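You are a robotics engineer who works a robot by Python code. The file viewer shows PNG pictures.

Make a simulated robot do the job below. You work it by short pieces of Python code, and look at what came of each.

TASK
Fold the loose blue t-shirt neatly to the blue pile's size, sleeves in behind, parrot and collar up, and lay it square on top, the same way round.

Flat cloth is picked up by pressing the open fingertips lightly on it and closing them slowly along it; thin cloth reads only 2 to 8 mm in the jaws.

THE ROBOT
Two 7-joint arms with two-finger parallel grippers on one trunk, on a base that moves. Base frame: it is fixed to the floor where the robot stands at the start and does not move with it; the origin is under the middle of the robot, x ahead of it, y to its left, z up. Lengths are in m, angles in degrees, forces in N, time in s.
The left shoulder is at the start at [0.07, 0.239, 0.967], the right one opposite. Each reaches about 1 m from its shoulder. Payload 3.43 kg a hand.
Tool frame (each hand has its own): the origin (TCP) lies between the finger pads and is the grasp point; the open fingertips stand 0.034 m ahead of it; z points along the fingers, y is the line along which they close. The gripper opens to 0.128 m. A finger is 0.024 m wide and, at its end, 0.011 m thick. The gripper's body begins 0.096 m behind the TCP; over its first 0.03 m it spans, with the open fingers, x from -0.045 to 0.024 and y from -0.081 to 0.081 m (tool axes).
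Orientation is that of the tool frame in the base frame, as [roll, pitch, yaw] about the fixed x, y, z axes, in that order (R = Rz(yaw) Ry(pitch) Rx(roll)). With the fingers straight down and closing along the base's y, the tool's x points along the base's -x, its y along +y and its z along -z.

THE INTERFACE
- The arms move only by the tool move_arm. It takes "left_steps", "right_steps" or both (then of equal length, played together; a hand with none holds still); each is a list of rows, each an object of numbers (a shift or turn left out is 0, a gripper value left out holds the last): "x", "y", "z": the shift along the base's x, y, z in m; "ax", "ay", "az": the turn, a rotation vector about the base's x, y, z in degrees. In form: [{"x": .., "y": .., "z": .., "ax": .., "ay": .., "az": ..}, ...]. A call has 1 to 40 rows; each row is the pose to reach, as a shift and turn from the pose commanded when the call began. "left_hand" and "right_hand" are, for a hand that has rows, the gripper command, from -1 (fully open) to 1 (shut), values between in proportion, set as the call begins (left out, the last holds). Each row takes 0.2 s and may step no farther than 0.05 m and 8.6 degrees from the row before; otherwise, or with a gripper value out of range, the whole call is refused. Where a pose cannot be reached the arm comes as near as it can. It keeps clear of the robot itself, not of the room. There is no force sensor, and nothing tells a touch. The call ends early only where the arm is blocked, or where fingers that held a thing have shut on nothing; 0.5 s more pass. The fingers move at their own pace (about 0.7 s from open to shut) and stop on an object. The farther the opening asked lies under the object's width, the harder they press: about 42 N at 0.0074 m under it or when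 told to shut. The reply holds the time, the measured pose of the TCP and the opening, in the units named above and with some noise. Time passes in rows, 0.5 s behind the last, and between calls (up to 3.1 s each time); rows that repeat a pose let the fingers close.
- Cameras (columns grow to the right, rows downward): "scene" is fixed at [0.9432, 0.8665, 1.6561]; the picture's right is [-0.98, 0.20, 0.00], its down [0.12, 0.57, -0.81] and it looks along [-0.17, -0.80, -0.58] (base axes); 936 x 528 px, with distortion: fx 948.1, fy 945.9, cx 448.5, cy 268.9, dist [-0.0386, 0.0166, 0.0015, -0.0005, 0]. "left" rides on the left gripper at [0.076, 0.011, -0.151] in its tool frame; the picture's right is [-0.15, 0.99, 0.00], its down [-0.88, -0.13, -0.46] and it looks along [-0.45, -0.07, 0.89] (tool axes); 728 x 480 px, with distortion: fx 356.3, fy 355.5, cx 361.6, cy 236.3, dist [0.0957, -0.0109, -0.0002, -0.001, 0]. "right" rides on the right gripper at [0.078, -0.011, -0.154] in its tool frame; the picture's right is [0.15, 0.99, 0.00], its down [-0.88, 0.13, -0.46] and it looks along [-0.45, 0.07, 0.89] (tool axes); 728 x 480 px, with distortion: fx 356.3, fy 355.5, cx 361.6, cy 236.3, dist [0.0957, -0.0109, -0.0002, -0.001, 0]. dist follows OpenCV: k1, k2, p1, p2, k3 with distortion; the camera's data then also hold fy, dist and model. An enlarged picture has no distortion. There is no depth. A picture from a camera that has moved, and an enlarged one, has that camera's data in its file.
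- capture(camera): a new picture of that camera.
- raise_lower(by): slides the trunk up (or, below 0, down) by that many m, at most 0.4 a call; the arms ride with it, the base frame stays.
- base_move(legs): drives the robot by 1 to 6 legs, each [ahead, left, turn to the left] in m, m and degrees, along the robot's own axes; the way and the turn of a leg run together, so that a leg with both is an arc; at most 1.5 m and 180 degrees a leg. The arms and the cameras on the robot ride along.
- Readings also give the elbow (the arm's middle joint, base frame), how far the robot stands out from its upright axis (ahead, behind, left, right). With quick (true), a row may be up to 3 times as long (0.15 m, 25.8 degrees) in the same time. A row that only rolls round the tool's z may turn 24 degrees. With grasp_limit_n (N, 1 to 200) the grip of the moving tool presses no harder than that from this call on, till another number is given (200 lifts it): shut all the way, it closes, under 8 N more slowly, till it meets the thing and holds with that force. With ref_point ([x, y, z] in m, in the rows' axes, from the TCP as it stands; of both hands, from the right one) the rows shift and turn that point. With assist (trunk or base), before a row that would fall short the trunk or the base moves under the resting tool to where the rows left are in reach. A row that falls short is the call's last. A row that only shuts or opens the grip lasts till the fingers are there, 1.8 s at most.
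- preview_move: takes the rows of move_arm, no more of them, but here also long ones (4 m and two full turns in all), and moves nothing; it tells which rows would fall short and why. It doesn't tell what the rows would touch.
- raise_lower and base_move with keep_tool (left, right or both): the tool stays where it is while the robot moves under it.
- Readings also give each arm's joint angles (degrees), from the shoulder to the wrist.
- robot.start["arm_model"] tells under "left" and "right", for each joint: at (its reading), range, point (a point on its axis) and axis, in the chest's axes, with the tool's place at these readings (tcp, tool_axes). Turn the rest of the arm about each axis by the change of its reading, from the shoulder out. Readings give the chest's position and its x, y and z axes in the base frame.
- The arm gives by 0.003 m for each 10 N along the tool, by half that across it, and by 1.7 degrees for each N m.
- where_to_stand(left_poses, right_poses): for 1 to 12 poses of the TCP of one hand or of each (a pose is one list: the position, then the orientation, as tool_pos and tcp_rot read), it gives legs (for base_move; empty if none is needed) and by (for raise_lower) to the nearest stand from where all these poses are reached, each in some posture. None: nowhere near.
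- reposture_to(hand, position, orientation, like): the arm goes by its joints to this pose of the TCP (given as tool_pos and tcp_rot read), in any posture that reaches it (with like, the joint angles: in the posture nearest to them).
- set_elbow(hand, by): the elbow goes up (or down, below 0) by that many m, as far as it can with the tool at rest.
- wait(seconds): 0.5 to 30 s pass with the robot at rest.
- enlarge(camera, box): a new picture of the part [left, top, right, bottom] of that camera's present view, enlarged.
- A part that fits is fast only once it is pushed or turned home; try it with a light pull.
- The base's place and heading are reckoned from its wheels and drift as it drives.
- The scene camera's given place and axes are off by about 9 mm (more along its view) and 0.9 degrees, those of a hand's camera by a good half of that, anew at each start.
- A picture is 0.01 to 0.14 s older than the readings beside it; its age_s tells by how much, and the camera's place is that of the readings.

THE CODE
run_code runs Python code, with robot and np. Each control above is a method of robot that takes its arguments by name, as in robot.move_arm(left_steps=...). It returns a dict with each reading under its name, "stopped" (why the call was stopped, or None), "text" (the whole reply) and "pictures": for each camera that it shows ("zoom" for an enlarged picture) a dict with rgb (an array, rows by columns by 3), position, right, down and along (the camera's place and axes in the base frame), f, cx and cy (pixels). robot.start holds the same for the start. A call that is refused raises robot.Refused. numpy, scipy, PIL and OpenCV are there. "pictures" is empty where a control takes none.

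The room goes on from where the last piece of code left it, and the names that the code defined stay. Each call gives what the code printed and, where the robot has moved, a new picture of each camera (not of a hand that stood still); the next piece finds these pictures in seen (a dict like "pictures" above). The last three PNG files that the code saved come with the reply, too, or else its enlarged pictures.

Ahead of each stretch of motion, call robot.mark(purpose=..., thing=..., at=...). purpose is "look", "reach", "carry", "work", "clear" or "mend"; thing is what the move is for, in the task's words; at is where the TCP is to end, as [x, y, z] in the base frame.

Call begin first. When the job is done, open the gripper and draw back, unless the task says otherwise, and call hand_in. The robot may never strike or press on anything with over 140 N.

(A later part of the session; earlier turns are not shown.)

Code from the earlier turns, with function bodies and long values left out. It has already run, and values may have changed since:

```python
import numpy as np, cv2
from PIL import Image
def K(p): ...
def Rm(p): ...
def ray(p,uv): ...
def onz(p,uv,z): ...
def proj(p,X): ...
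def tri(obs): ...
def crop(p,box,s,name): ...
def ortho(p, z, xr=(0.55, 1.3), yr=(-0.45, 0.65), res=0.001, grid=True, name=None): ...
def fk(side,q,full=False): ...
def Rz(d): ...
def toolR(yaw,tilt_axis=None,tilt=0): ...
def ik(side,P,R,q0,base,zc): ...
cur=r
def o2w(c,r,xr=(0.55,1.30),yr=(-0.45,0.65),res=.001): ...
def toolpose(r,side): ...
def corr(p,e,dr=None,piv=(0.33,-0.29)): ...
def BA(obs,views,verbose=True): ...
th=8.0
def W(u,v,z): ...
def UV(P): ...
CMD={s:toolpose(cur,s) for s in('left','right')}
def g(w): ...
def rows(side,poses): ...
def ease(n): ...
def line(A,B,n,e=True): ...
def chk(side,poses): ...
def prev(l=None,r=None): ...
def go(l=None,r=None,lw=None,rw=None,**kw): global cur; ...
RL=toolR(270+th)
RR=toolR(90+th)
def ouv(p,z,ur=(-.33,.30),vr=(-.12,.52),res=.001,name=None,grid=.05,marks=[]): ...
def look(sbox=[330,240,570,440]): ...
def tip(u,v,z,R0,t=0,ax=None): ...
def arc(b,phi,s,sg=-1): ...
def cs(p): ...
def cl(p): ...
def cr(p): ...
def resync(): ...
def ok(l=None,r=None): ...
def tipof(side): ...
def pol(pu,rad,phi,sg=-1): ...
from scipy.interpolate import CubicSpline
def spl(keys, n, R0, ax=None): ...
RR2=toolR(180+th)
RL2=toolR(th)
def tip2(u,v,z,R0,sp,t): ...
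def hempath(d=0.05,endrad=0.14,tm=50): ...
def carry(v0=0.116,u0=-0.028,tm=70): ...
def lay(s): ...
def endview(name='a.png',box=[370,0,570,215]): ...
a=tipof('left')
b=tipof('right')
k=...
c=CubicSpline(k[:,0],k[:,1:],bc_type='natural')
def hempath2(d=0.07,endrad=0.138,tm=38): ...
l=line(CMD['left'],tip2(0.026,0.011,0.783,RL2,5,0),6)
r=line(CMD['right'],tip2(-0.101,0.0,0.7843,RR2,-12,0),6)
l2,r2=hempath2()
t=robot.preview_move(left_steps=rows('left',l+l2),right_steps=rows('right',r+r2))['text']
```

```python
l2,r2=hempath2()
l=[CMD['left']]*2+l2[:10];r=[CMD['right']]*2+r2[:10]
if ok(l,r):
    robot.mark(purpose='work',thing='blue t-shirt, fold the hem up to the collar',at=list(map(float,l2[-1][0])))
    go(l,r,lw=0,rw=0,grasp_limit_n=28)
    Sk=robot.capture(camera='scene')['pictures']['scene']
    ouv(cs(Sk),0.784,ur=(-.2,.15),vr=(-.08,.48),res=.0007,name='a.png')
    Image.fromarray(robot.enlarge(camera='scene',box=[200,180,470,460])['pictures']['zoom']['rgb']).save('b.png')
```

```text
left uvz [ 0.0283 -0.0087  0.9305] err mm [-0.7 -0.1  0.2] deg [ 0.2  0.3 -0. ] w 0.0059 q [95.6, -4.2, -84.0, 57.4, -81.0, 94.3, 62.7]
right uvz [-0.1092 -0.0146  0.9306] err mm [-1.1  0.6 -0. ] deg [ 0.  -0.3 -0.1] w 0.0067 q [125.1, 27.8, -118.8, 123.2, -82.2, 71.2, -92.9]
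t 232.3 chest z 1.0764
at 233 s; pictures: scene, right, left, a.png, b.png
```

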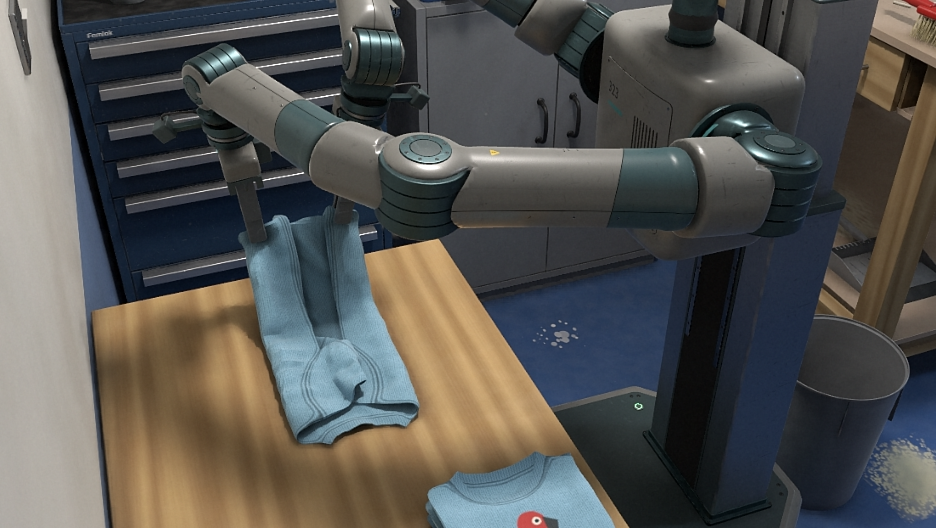

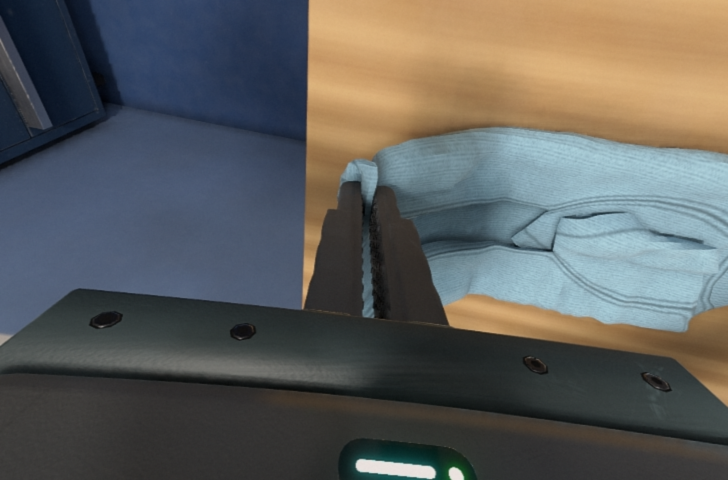

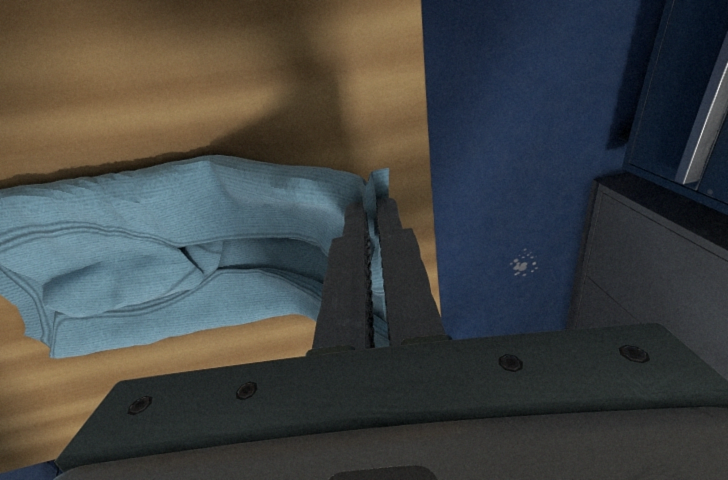

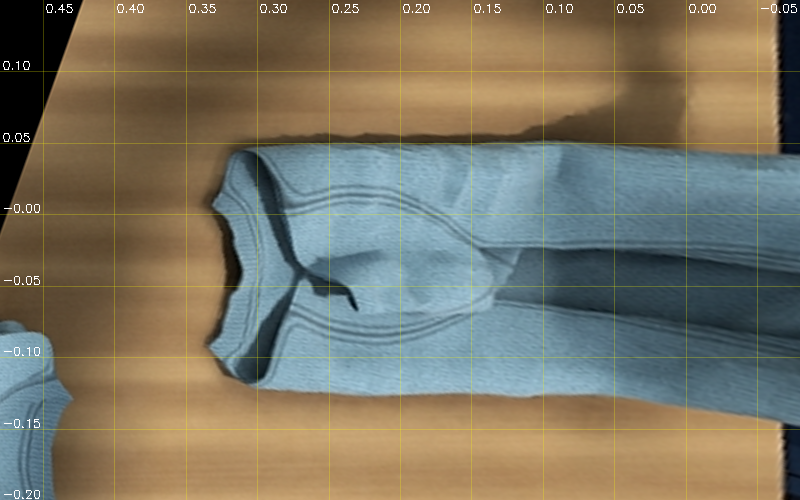

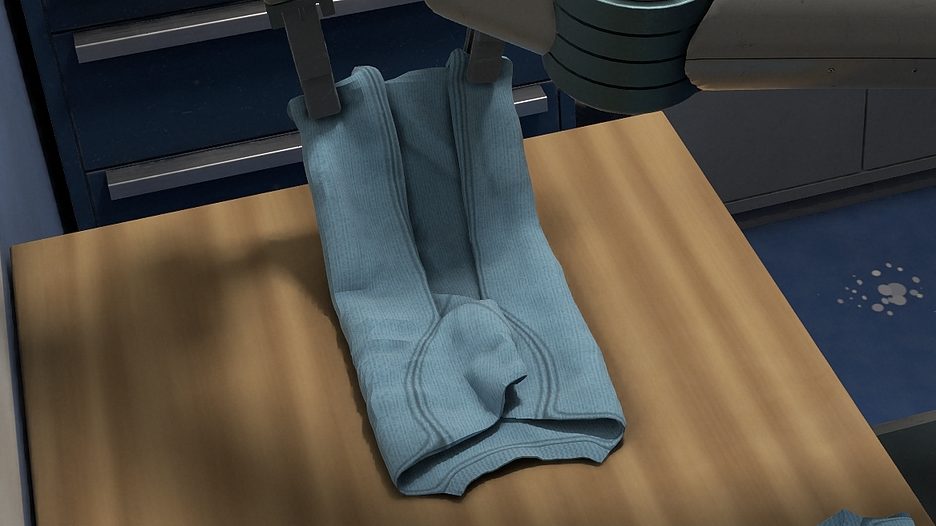

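```python
l=l2[10:];r=r2[10:]
if ok(l,r):
    go(l,r)
    print(tipof('left'),tipof('right'))
    La=robot.capture(camera='left')['pictures']['left'];Ra=robot.capture(camera='right')['pictures']['right']
    ouv(cl(La),0.804,ur=(-.2,.15),vr=(.03,.4),res=.0006,name='a.png')
    ouv(cr(Ra),0.804,ur=(-.2,.15),vr=(.03,.4),res=.0006,name='b.png')
```

```text
left uvz [0.0288 0.25   0.8508] err mm [-0.2  0.6  0.1] deg [ 0.2  0.2 -0.2] w 0.0059 q [74.5, 38.2, -69.7, 85.3, -72.4, 76.8, 41.0]
right uvz [-0.1092  0.2584  0.8507] err mm [-1.1  0.6 -0.6] deg [ 0.2 -0.  -0. ] w 0.0063 q [101.5, -23.1, -110.4, 73.5, -83.7, 107.3, -92.4]
t 237.2 chest z 1.0775
[0.026  0.2286 0.824 ] [-0.101   0.2373  0.825 ]
at 237 s; pictures: scene, right, left, a.png, b.png
```

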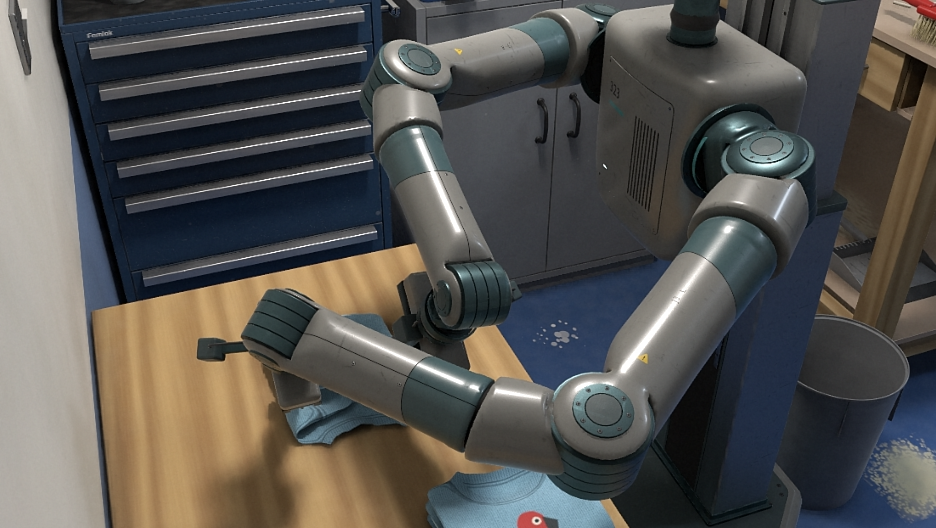

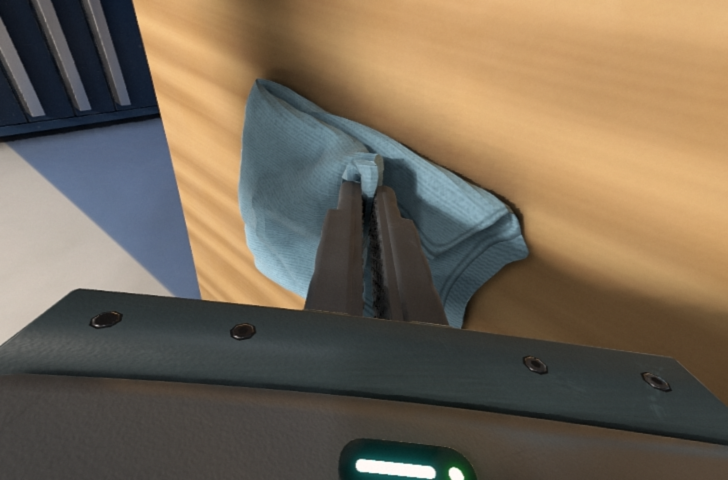

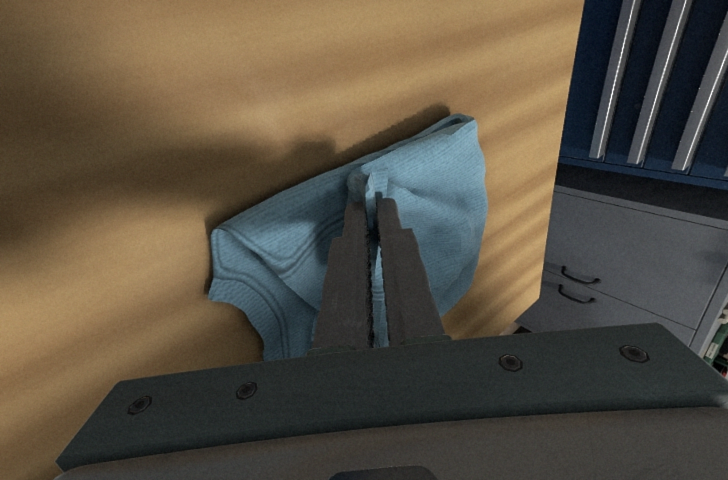

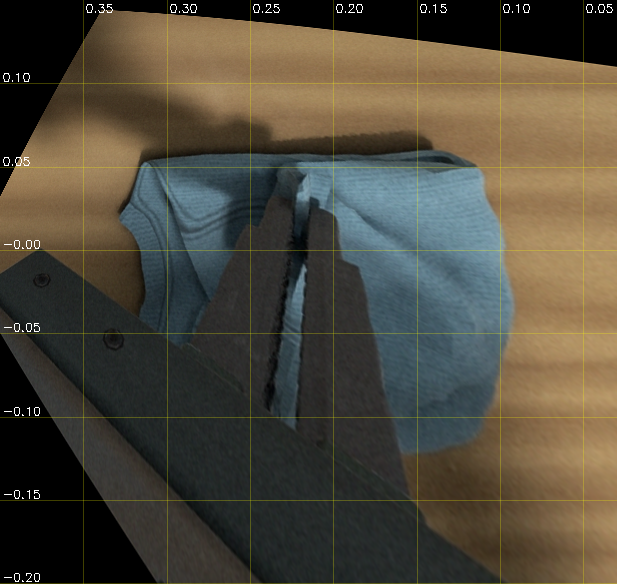

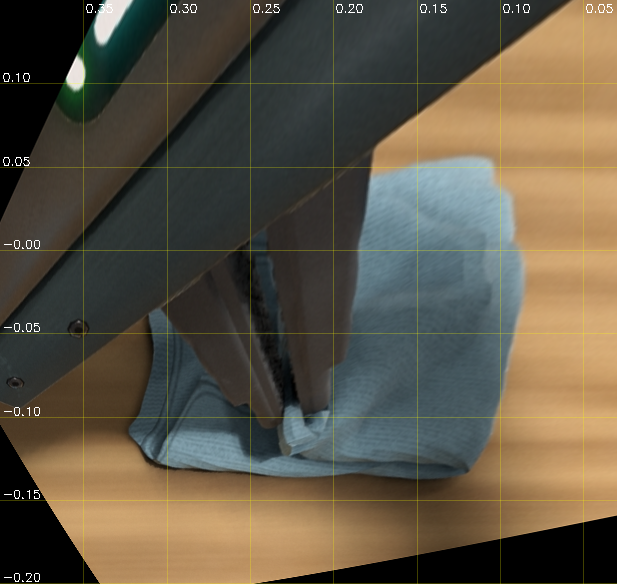

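```python
k=np.array([(0,0,.8245,38),(.28,.017,.846,34),(.6,.012,.878,20),(1,-.012,.905,0)]);c=CubicSpline(k[:,0],k[:,1:],bc_type='natural')
l=[CMD['left']];r=[CMD['right']]
for s in np.arange(1,10)/9:
    v,z,t=c(s); l.append(tip2(0.026,.2286+v,z,RL2,5,t)); r.append(tip2(-0.101,.2373+v,z,RR2,-12,t))
if ok(l,r):
    robot.mark(purpose='clear',thing='blue t-shirt, hem',at=list(map(float,l[-1][0])))
    go(l,r,lw=0.028,rw=0.028)
    Lb=robot.capture(camera='left')['pictures']['left'];Rb=robot.capture(camera='right')['pictures']['right'];Sb=robot.capture(camera='scene')['pictures']['scene']
    ouv(cl(Lb),0.80,ur=(-.2,.15),vr=(.03,.4),res=.0006,name='a.png')
    ouv(cr(Rb),0.80,ur=(-.2,.15),vr=(.03,.4),res=.0006,name='b.png')
    Image.fromarray(robot.enlarge(camera='scene',box=[240,300,460,460])['pictures']['zoom']['rgb']).save('c.png')
```

```text
left uvz [0.0284 0.2172 0.9387] err mm [-0.6  0.6 -0.2] deg [0.1 0.1 0.2] w 0.0278 q [95.3, 21.2, -83.0, 79.8, -82.4, 102.2, 60.5]
right uvz [-0.1088  0.226   0.9378] err mm [-0.7  0.7 -0.5] deg [ 0.  -0.1  0.1] w 0.0285 q [104.0, 3.5, -90.8, 102.4, -88.6, 88.9, -81.5]
t 245.1 chest z 1.0767
at 245 s; pictures: scene, right, left, a.png, b.png, c.png
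```

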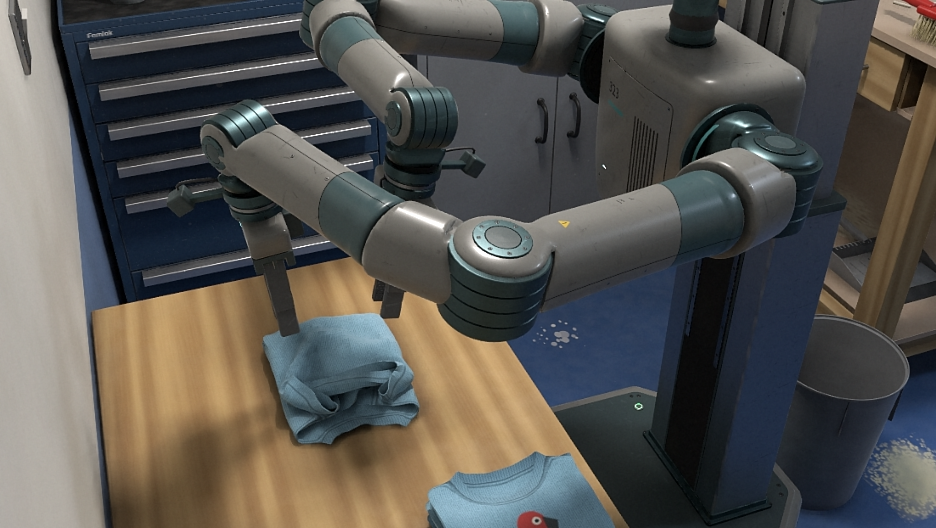

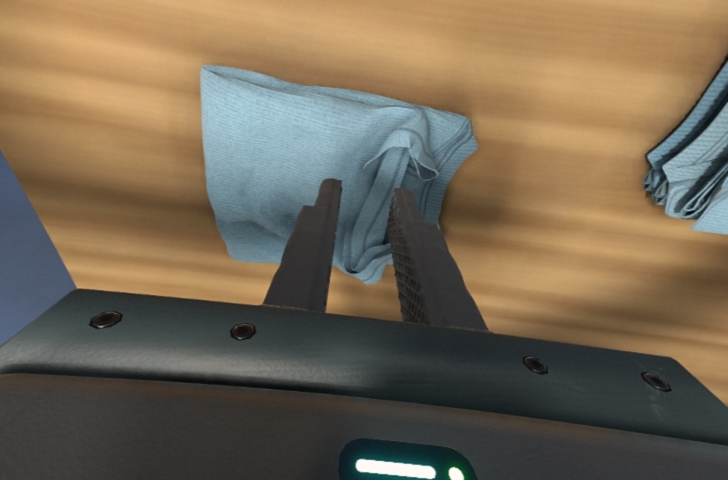

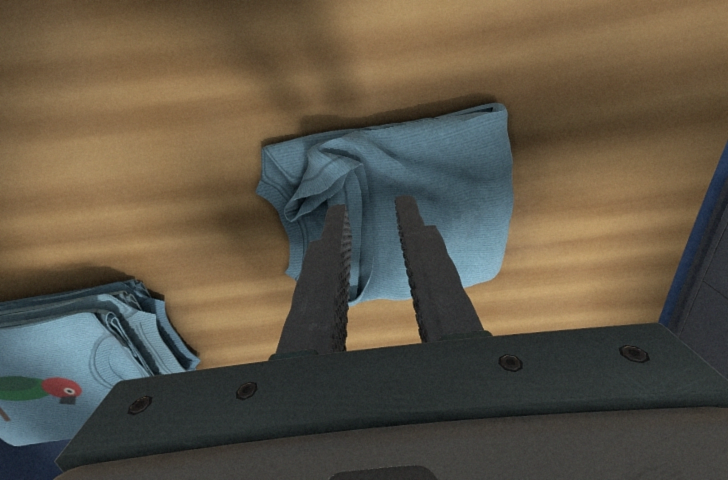

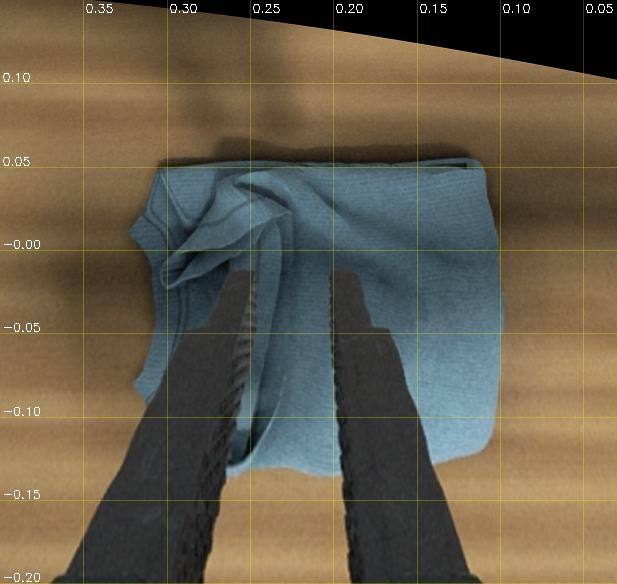

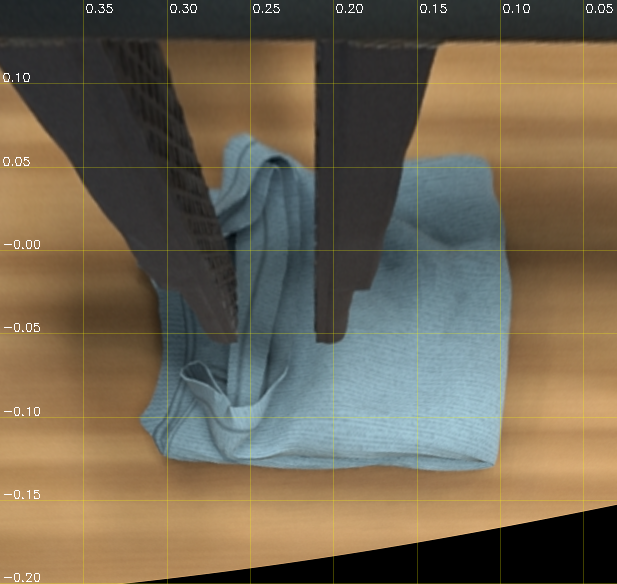

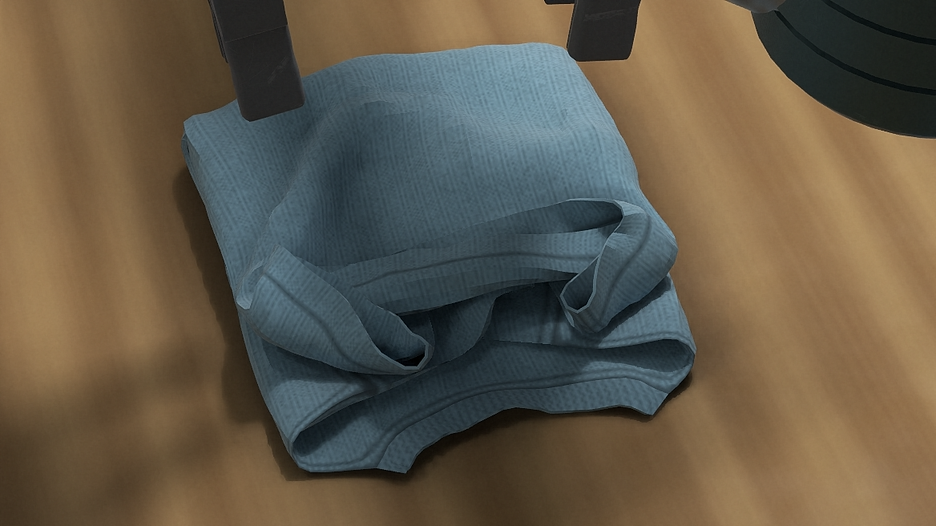

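```python
pts=[(.21,.895),(.197,.87),(.186,.84),(.183,.816),(.19,.805),(.204,.802),(.22,.801),(.236,.800),(.252,.799),(.268,.798),(.284,.797),(.30,.797),(.316,.799),(.33,.812),(.335,.84),(.325,.875),(.31,.895)]
l=[];r=[]
for i,(v,z) in enumerate(pts):
    f=min(1,(i+1)/3)
    l.append(tip2(.026-.014*f,v,z,RL2,5+3*f,0)); r.append(tip2(-.101+.013*f,v,z+.002,RR2,-12-3*f,0))
if ok(l,r):
    robot.mark(purpose='work',thing='blue t-shirt, smooth the hem',at=list(map(float,l[-1][0])))
    go(l,r,lw=0.013,rw=0.013)
    Lb=robot.capture(camera='left')['pictures']['left'];Rb=robot.capture(camera='right')['pictures']['right'];Sb=robot.capture(camera='scene')['pictures']['scene']
    ouv(cl(Lb),0.80,ur=(-.2,.15),vr=(.03,.4),res=.0006,name='a.png')
    ouv(cr(Rb),0.80,ur=(-.2,.15),vr=(.03,.4),res=.0006,name='b.png')
    Image.fromarray(robot.enlarge(camera='scene',box=[240,300,460,460])['pictures']['zoom']['rgb']).save('c.png')
```

```text
left uvz [0.0159 0.3105 0.9278] err mm [-0.9  0.5 -0.9] deg [0.1 0.1 0.2] w 0.0129 q [96.8, 31.5, -87.6, 84.2, -78.5, 101.3, 54.4]
right uvz [-0.097   0.311   0.9292] err mm [-0.2  1.  -0.6] deg [ 0.  -0.1  0.1] w 0.0133 q [102.2, -7.7, -90.6, 90.0, -93.1, 89.6, -82.5]
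t 249.6 chest z 1.0772
at 250 s; pictures: scene, right, left, a.png, b.png, c.png
```

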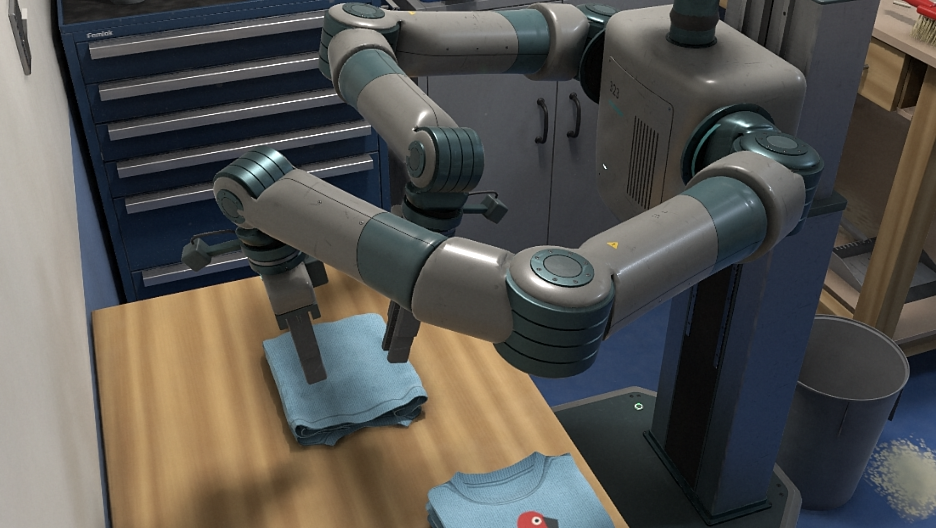

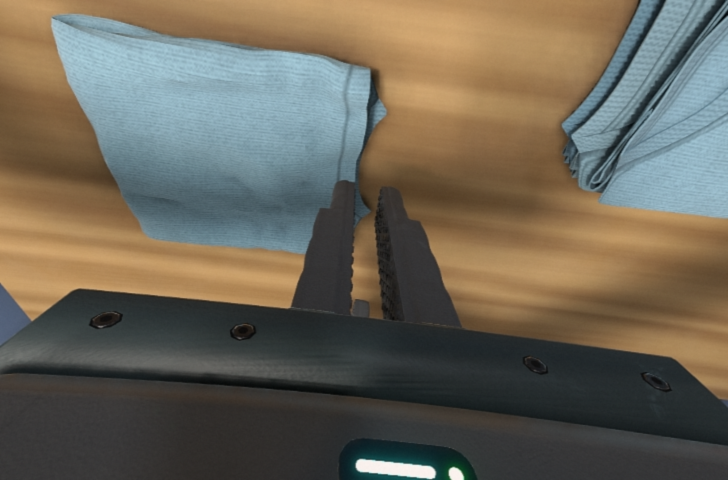

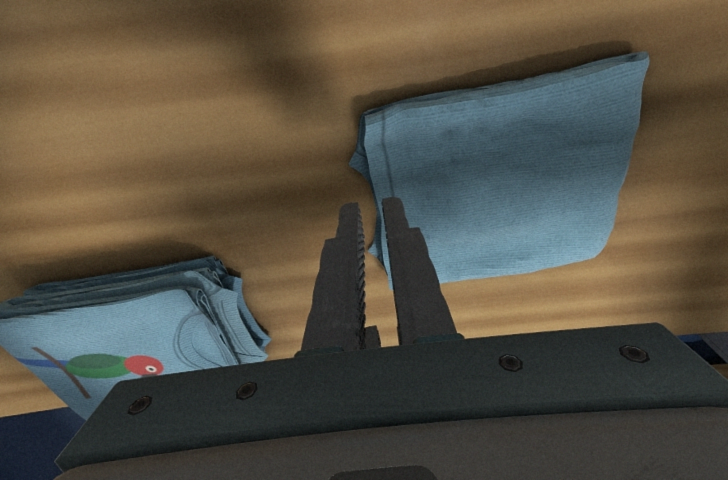

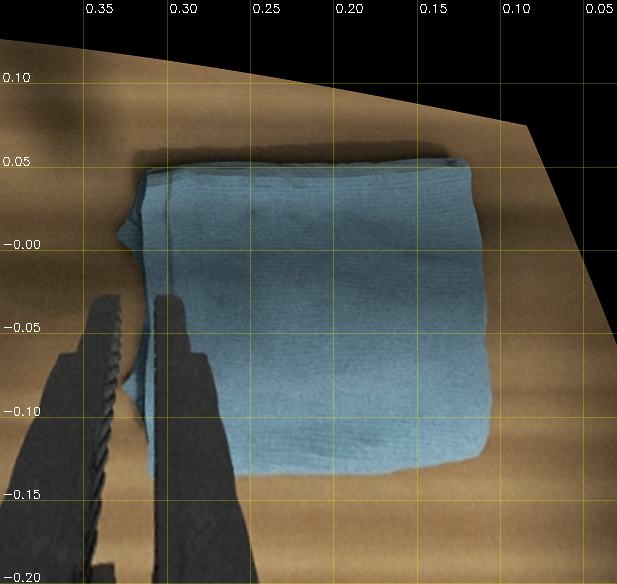

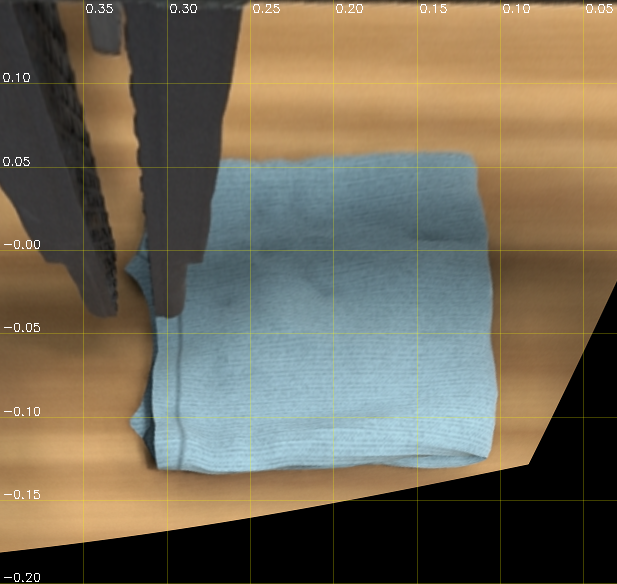

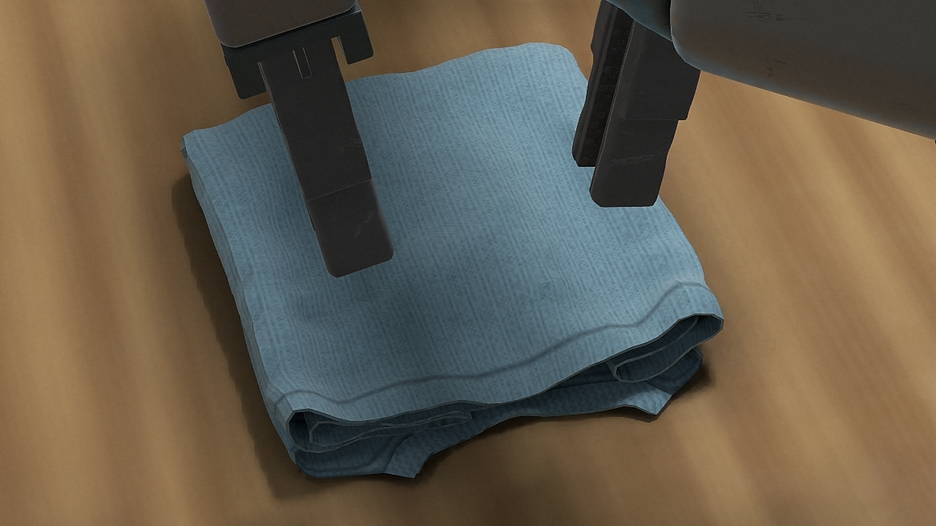

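```python
def pair(uc_,v,z,t,sl=5,sr=-12,half=.063): return tip2(uc_+half,v,z,RL2,sl,t),tip2(uc_-half,v,z,RR2,sr,t)
def tryp(seq,n=4,**kw):
    l=[];r=[];pl,pr=CMD['left'],CMD['right']
    for k_ in seq:
        a,b=pair(*k_,**kw); l+=line(pl,a,n,e=False); r+=line(pr,b,n,e=False); pl,pr=a,b
    return robot.preview_move(left_steps=rows('left',l),right_steps=rows('right',r))['text']
for t1,sl,sr in [(-50,5,-12),(-65,5,-12),(-60,12,-3)]:
    print(t1,sl,sr,tryp([(-.038,.26,.79,10),(-.038,.17,.96,-15),(-.12,.38,1.03,-40),(-.163,.63,1.02,t1),(-.163,.57,.93,t1),(-.163,.51,.865,-65)],sl=sl,sr=sr))
```

```text
-50 5 -12 right hand would fall short: row 16, 17 (row 16: the arm would meet the robot's body; short by 0.022 m and 1.0 degrees; another posture of the arm reaches the last pose; with assist the robot looks for a place from which the rows are in reach)
-65 5 -12 every row is in reach
-60 12 -3 every row is in reach
at 250 s; pictures: scene
```

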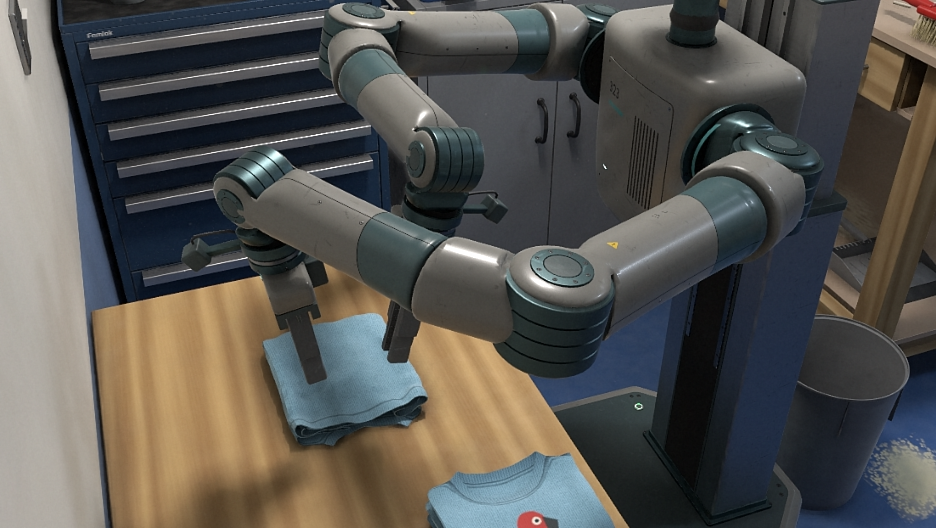

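```python
SL,SR=4,-5;UL,UR=0.036,-0.108
def grab(side,vin,zin,w,t):
    u,R0_,sp=(UL,RL2,SL) if side=='left' else (UR,RR2,SR)
    return tip2(u,vin+w/2*np.cos(np.radians(t)),zin-w/2*np.sin(np.radians(t)),R0_,sp,t)
l=line(CMD['left'],grab('left',.2555,.7885,.072,6),8);r=line(CMD['right'],grab('right',.2555,.7885,.072,6),8)
def tryp2(l0,r0,seq,n=4):
    l=list(l0);r=list(r0);pl,pr=l[-1],r[-1]
    for k_ in seq:
        a,b=pair(*k_,sl=SL,sr=SR,half=.072); l+=line(pl,a,n,e=False); r+=line(pr,b,n,e=False); pl,pr=a,b
    return robot.preview_move(left_steps=rows('left',l),right_steps=rows('right',r))['text']
t=tryp2(l,r,[(-.036,.265,.79,15),(-.036,.17,.96,-15),(-.12,.38,1.03,-45),(-.163,.63,1.02,-62),(-.163,.57,.93,-62),(-.163,.51,.865,-65)]);print(t)
if t.startswith('every') and ok(l,r):
    robot.mark(purpose='reach',thing='folded blue t-shirt, collar corners',at=list(map(float,l[-1][0])))
    go(l,r,lw=0.072,rw=0.072)
    def look2(sbox=[250,340,460,470]):
        robot.enlarge(camera='left',box=[240,110,500,290]);robot.enlarge(camera='right',box=[240,100,500,280]);robot.enlarge(camera='scene',box=sbox)
    look2()
```

```text
every row is in reach
left uvz [0.0377 0.2951 0.8194] err mm [-0.6  0.3  0.9] deg [ 0.1  0.1 -0.1] w 0.0722 q [86.9, 32.5, -88.1, 84.2, -85.9, 87.9, 51.5]
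right uvz [-0.1114  0.2949  0.8194] err mm [-0.5  0.   1. ] deg [ 0.2 -0.2  0.1] w 0.0725 q [93.0, -9.2, -96.9, 85.5, -91.5, 89.1, -85.9]
t 251.6 chest z 1.0774
at 252 s; pictures: scene, right, left, 359_zoom.png, 360_zoom.png, 361_zoom.png
```

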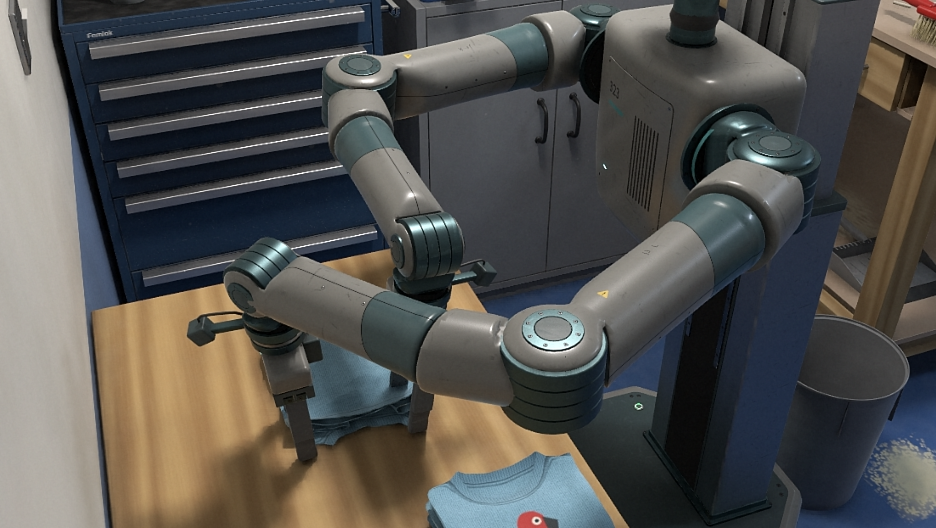

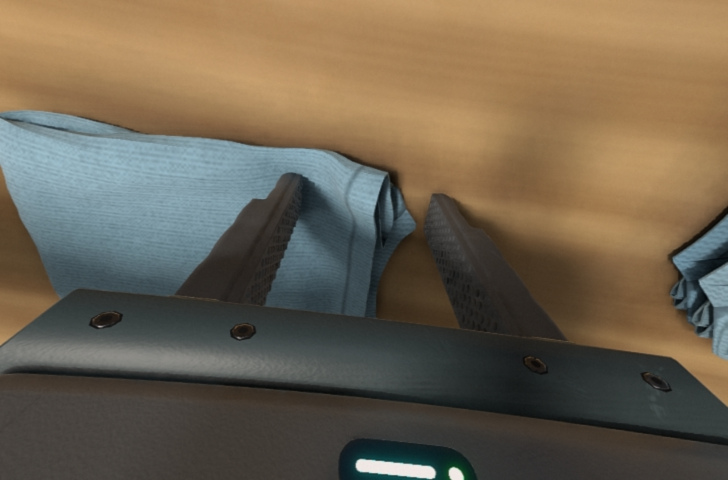

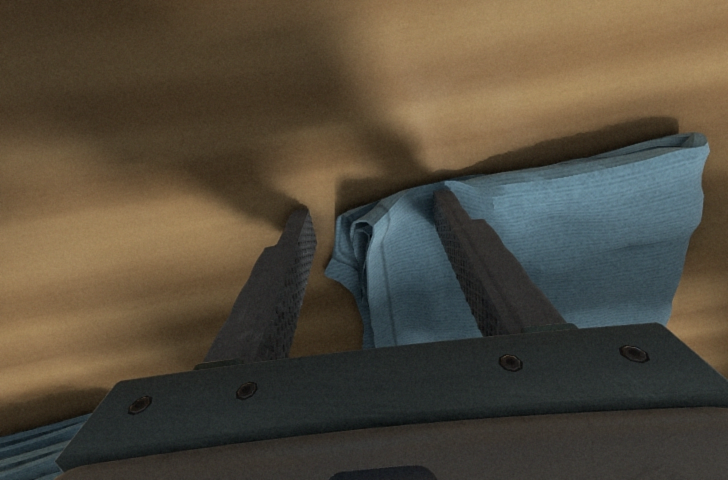

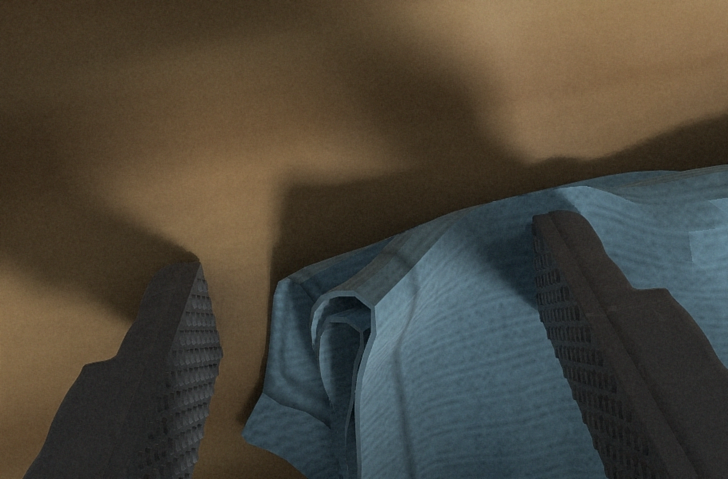

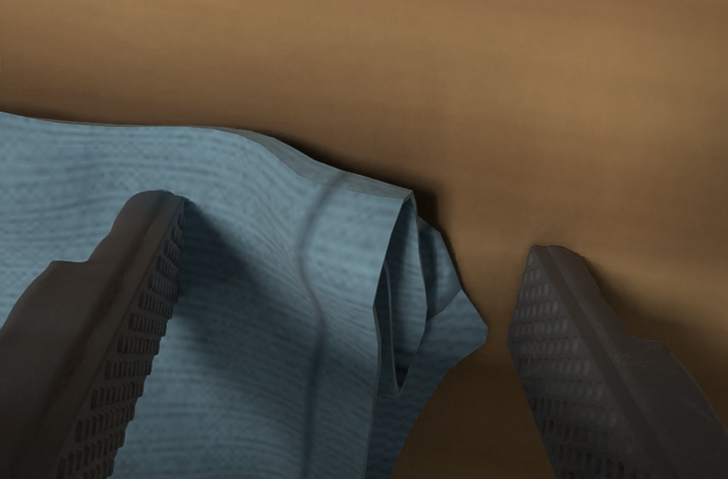

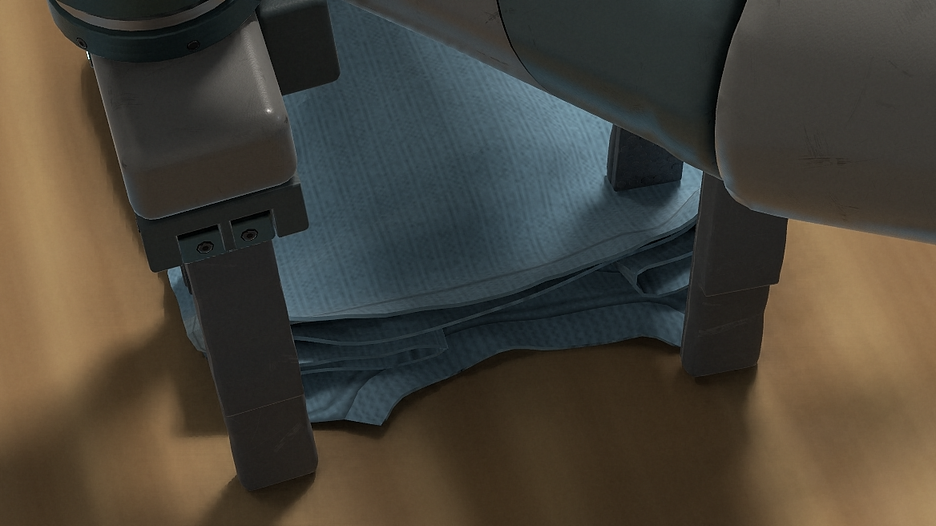

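```python
print(tipof('left'),tipof('right'))
from PIL import Image
for c in ['scene','left','right']:
    p=robot.capture(camera=c)['pictures'][c]
    Image.fromarray(p['rgb']).save(f'now_{c}.png')
```

```text
[0.036  0.2913 0.7847] [-0.108   0.2913  0.7847]
at 252 s; pictures: now_scene.png, now_left.png, now_right.png
```

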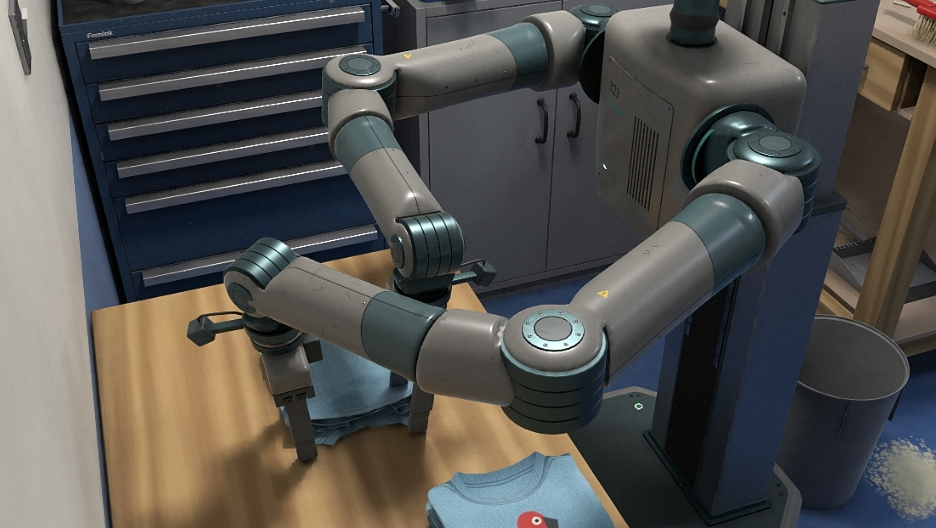

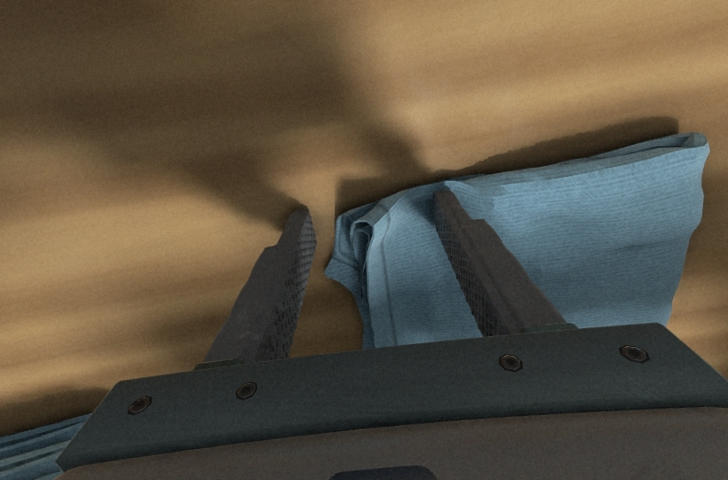

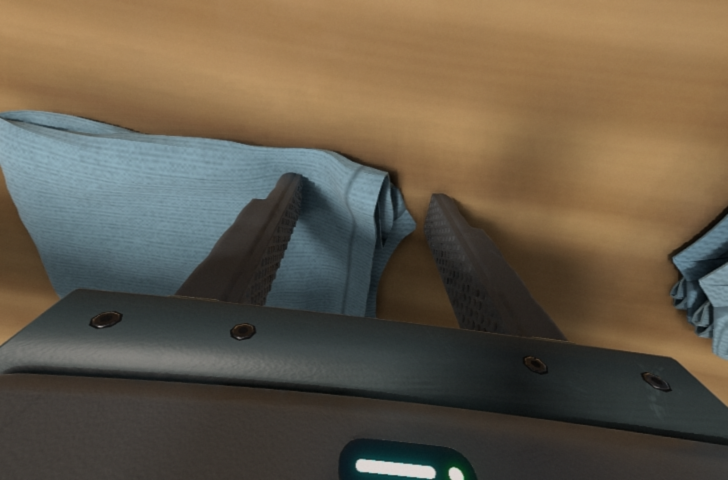

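```python
n=14
ws=np.linspace(.072,.022,n+1)[1:]
ws=np.clip(ws-0.002,0.022,1)
ts=[min(15.,np.degrees(np.arcsin(.0092/(w+.011)))) for w in ws]
l=[grab('left',.2555,.787,w,t) for w,t in zip(ws,ts)]
r=[grab('right',.2555,.787,w,t) for w,t in zip(ws,ts)]
print(np.round(ts,1))
if ok(l,r):
    robot.mark(purpose='reach',thing='loose blue t-shirt (folded), collar corners',at=[float(x) for x in l[-1][0]])
    go(l,r,lw=0,rw=0,grasp_limit_n=7.5)
    look2([260,340,470,470])
```

```text
[ 6.8  7.2  7.5  7.9  8.4  8.9  9.5 10.1 10.9 11.7 12.7 14.  15.  15. ]
left uvz [0.0376 0.2756 0.82  ] err mm [-0.7  0.7  3.1] deg [0.7 0.1 0.1] w 0.0296 q [84.3, 33.7, -84.5, 84.2, -82.9, 83.3, 49.5]
right uvz [-0.1122  0.2755  0.8197] err mm [-1.3  0.6  2.8] deg [ 0.4  0.2 -0.2] w 0.0255 q [94.2, -11.6, -99.4, 82.2, -88.8, 95.1, -87.4]
t 255.5 chest z 1.0773
at 257 s; pictures: scene, right, left, 368_zoom.png, 369_zoom.png, 370_zoom.png
```

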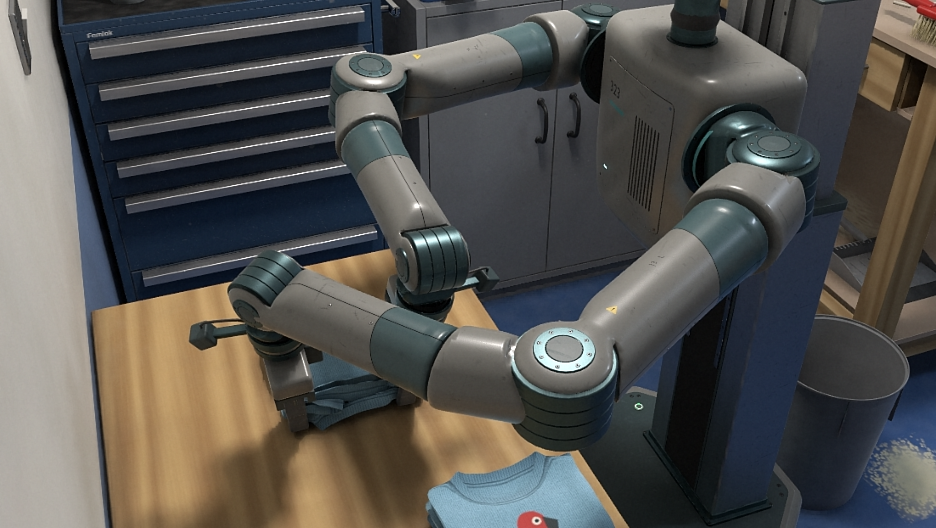

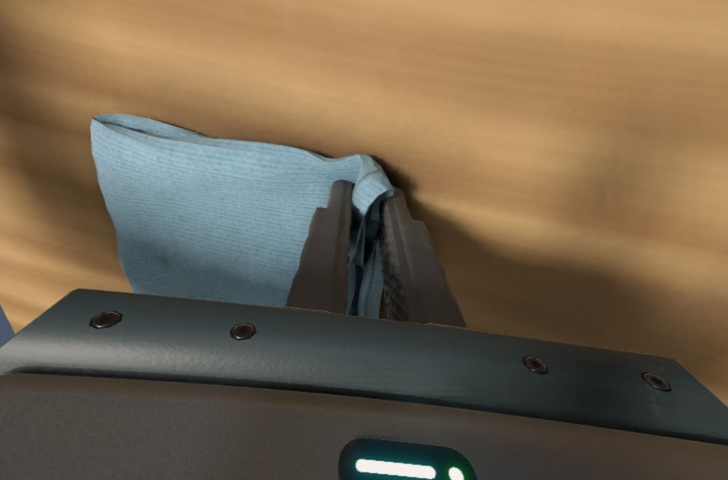

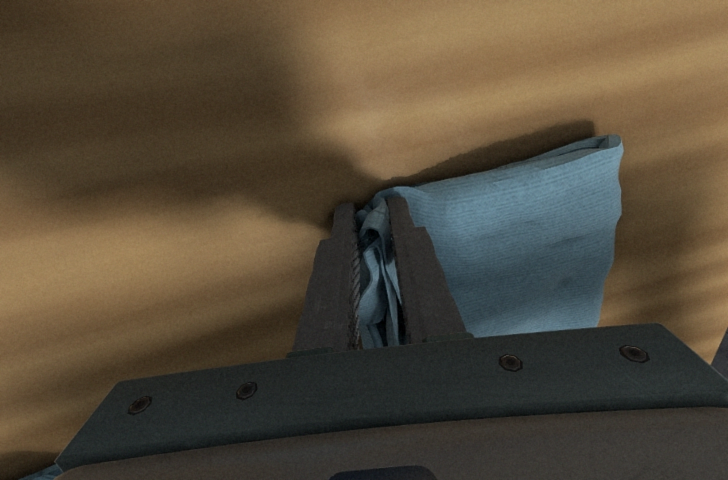

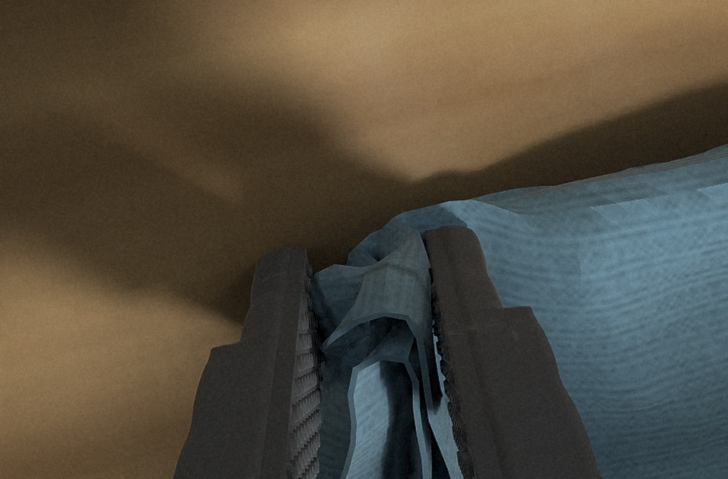

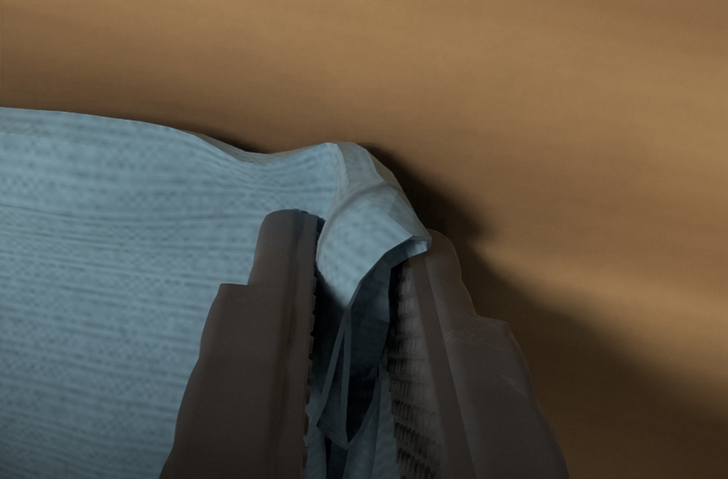

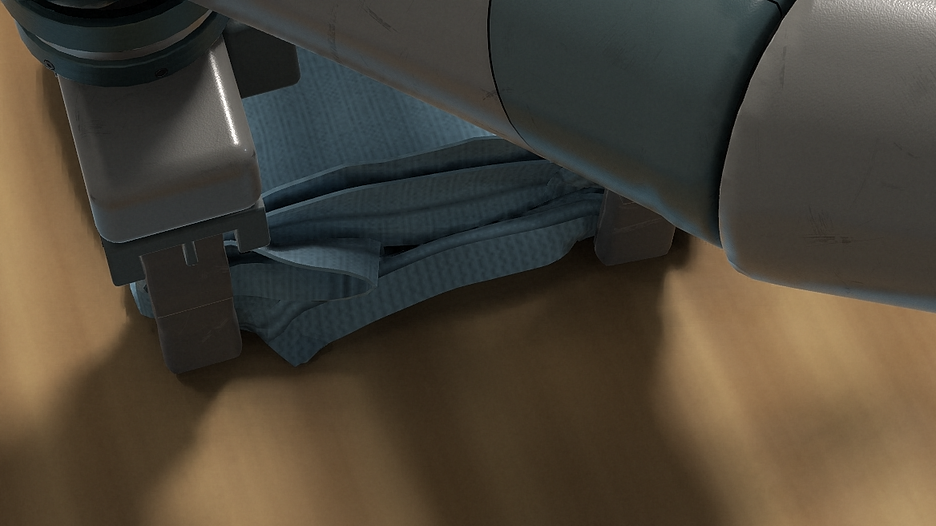

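```python
c=robot.capture(camera='scene')
print(c['text'][:1500])
print([k for k in c.keys()])
print(tipof('left'),tipof('right'),cur['time'])
```

```text
taken
['stopped', 'text', 'taken', 'pictures']
[0.036  0.2661 0.7842] [-0.108   0.2661  0.7842] 255.5
at 260 s; pictures: none, as the robot has not moved
```

```python
l=[grab('left',.2555,.7875,.019,15),grab('left',.2555,.7882,.016,15)]
r=[grab('right',.2555,.7875,.019,15),grab('right',.2555,.7882,.016,15)]
if ok(l,r):
    robot.mark(purpose='reach',thing='loose blue t-shirt (folded), collar corners',at=[float(x) for x in l[-1][0]])
    go(l,r,lw=0,rw=0,grasp_limit_n=35)
    look2([260,340,470,470])
```

```text
left uvz [0.0366 0.2709 0.8203] err mm [-1.8 -1.1  1.4] deg [-0.2  0.2 -0.1] w 0.0081 q [84.0, 33.6, -84.2, 84.2, -82.5, 82.9, 49.4]
right uvz [-0.1121  0.2716  0.822 ] err mm [-1.1 -0.4  3.2] deg [-0.  -0.1 -0.1] w 0.0085 q [94.5, -11.4, -99.5, 82.7, -88.7, 95.5, -87.3]
t 261.2 chest z 1.0773
at 262 s; pictures: scene, right, left, 375_zoom.png, 376_zoom.png, 377_zoom.png
```

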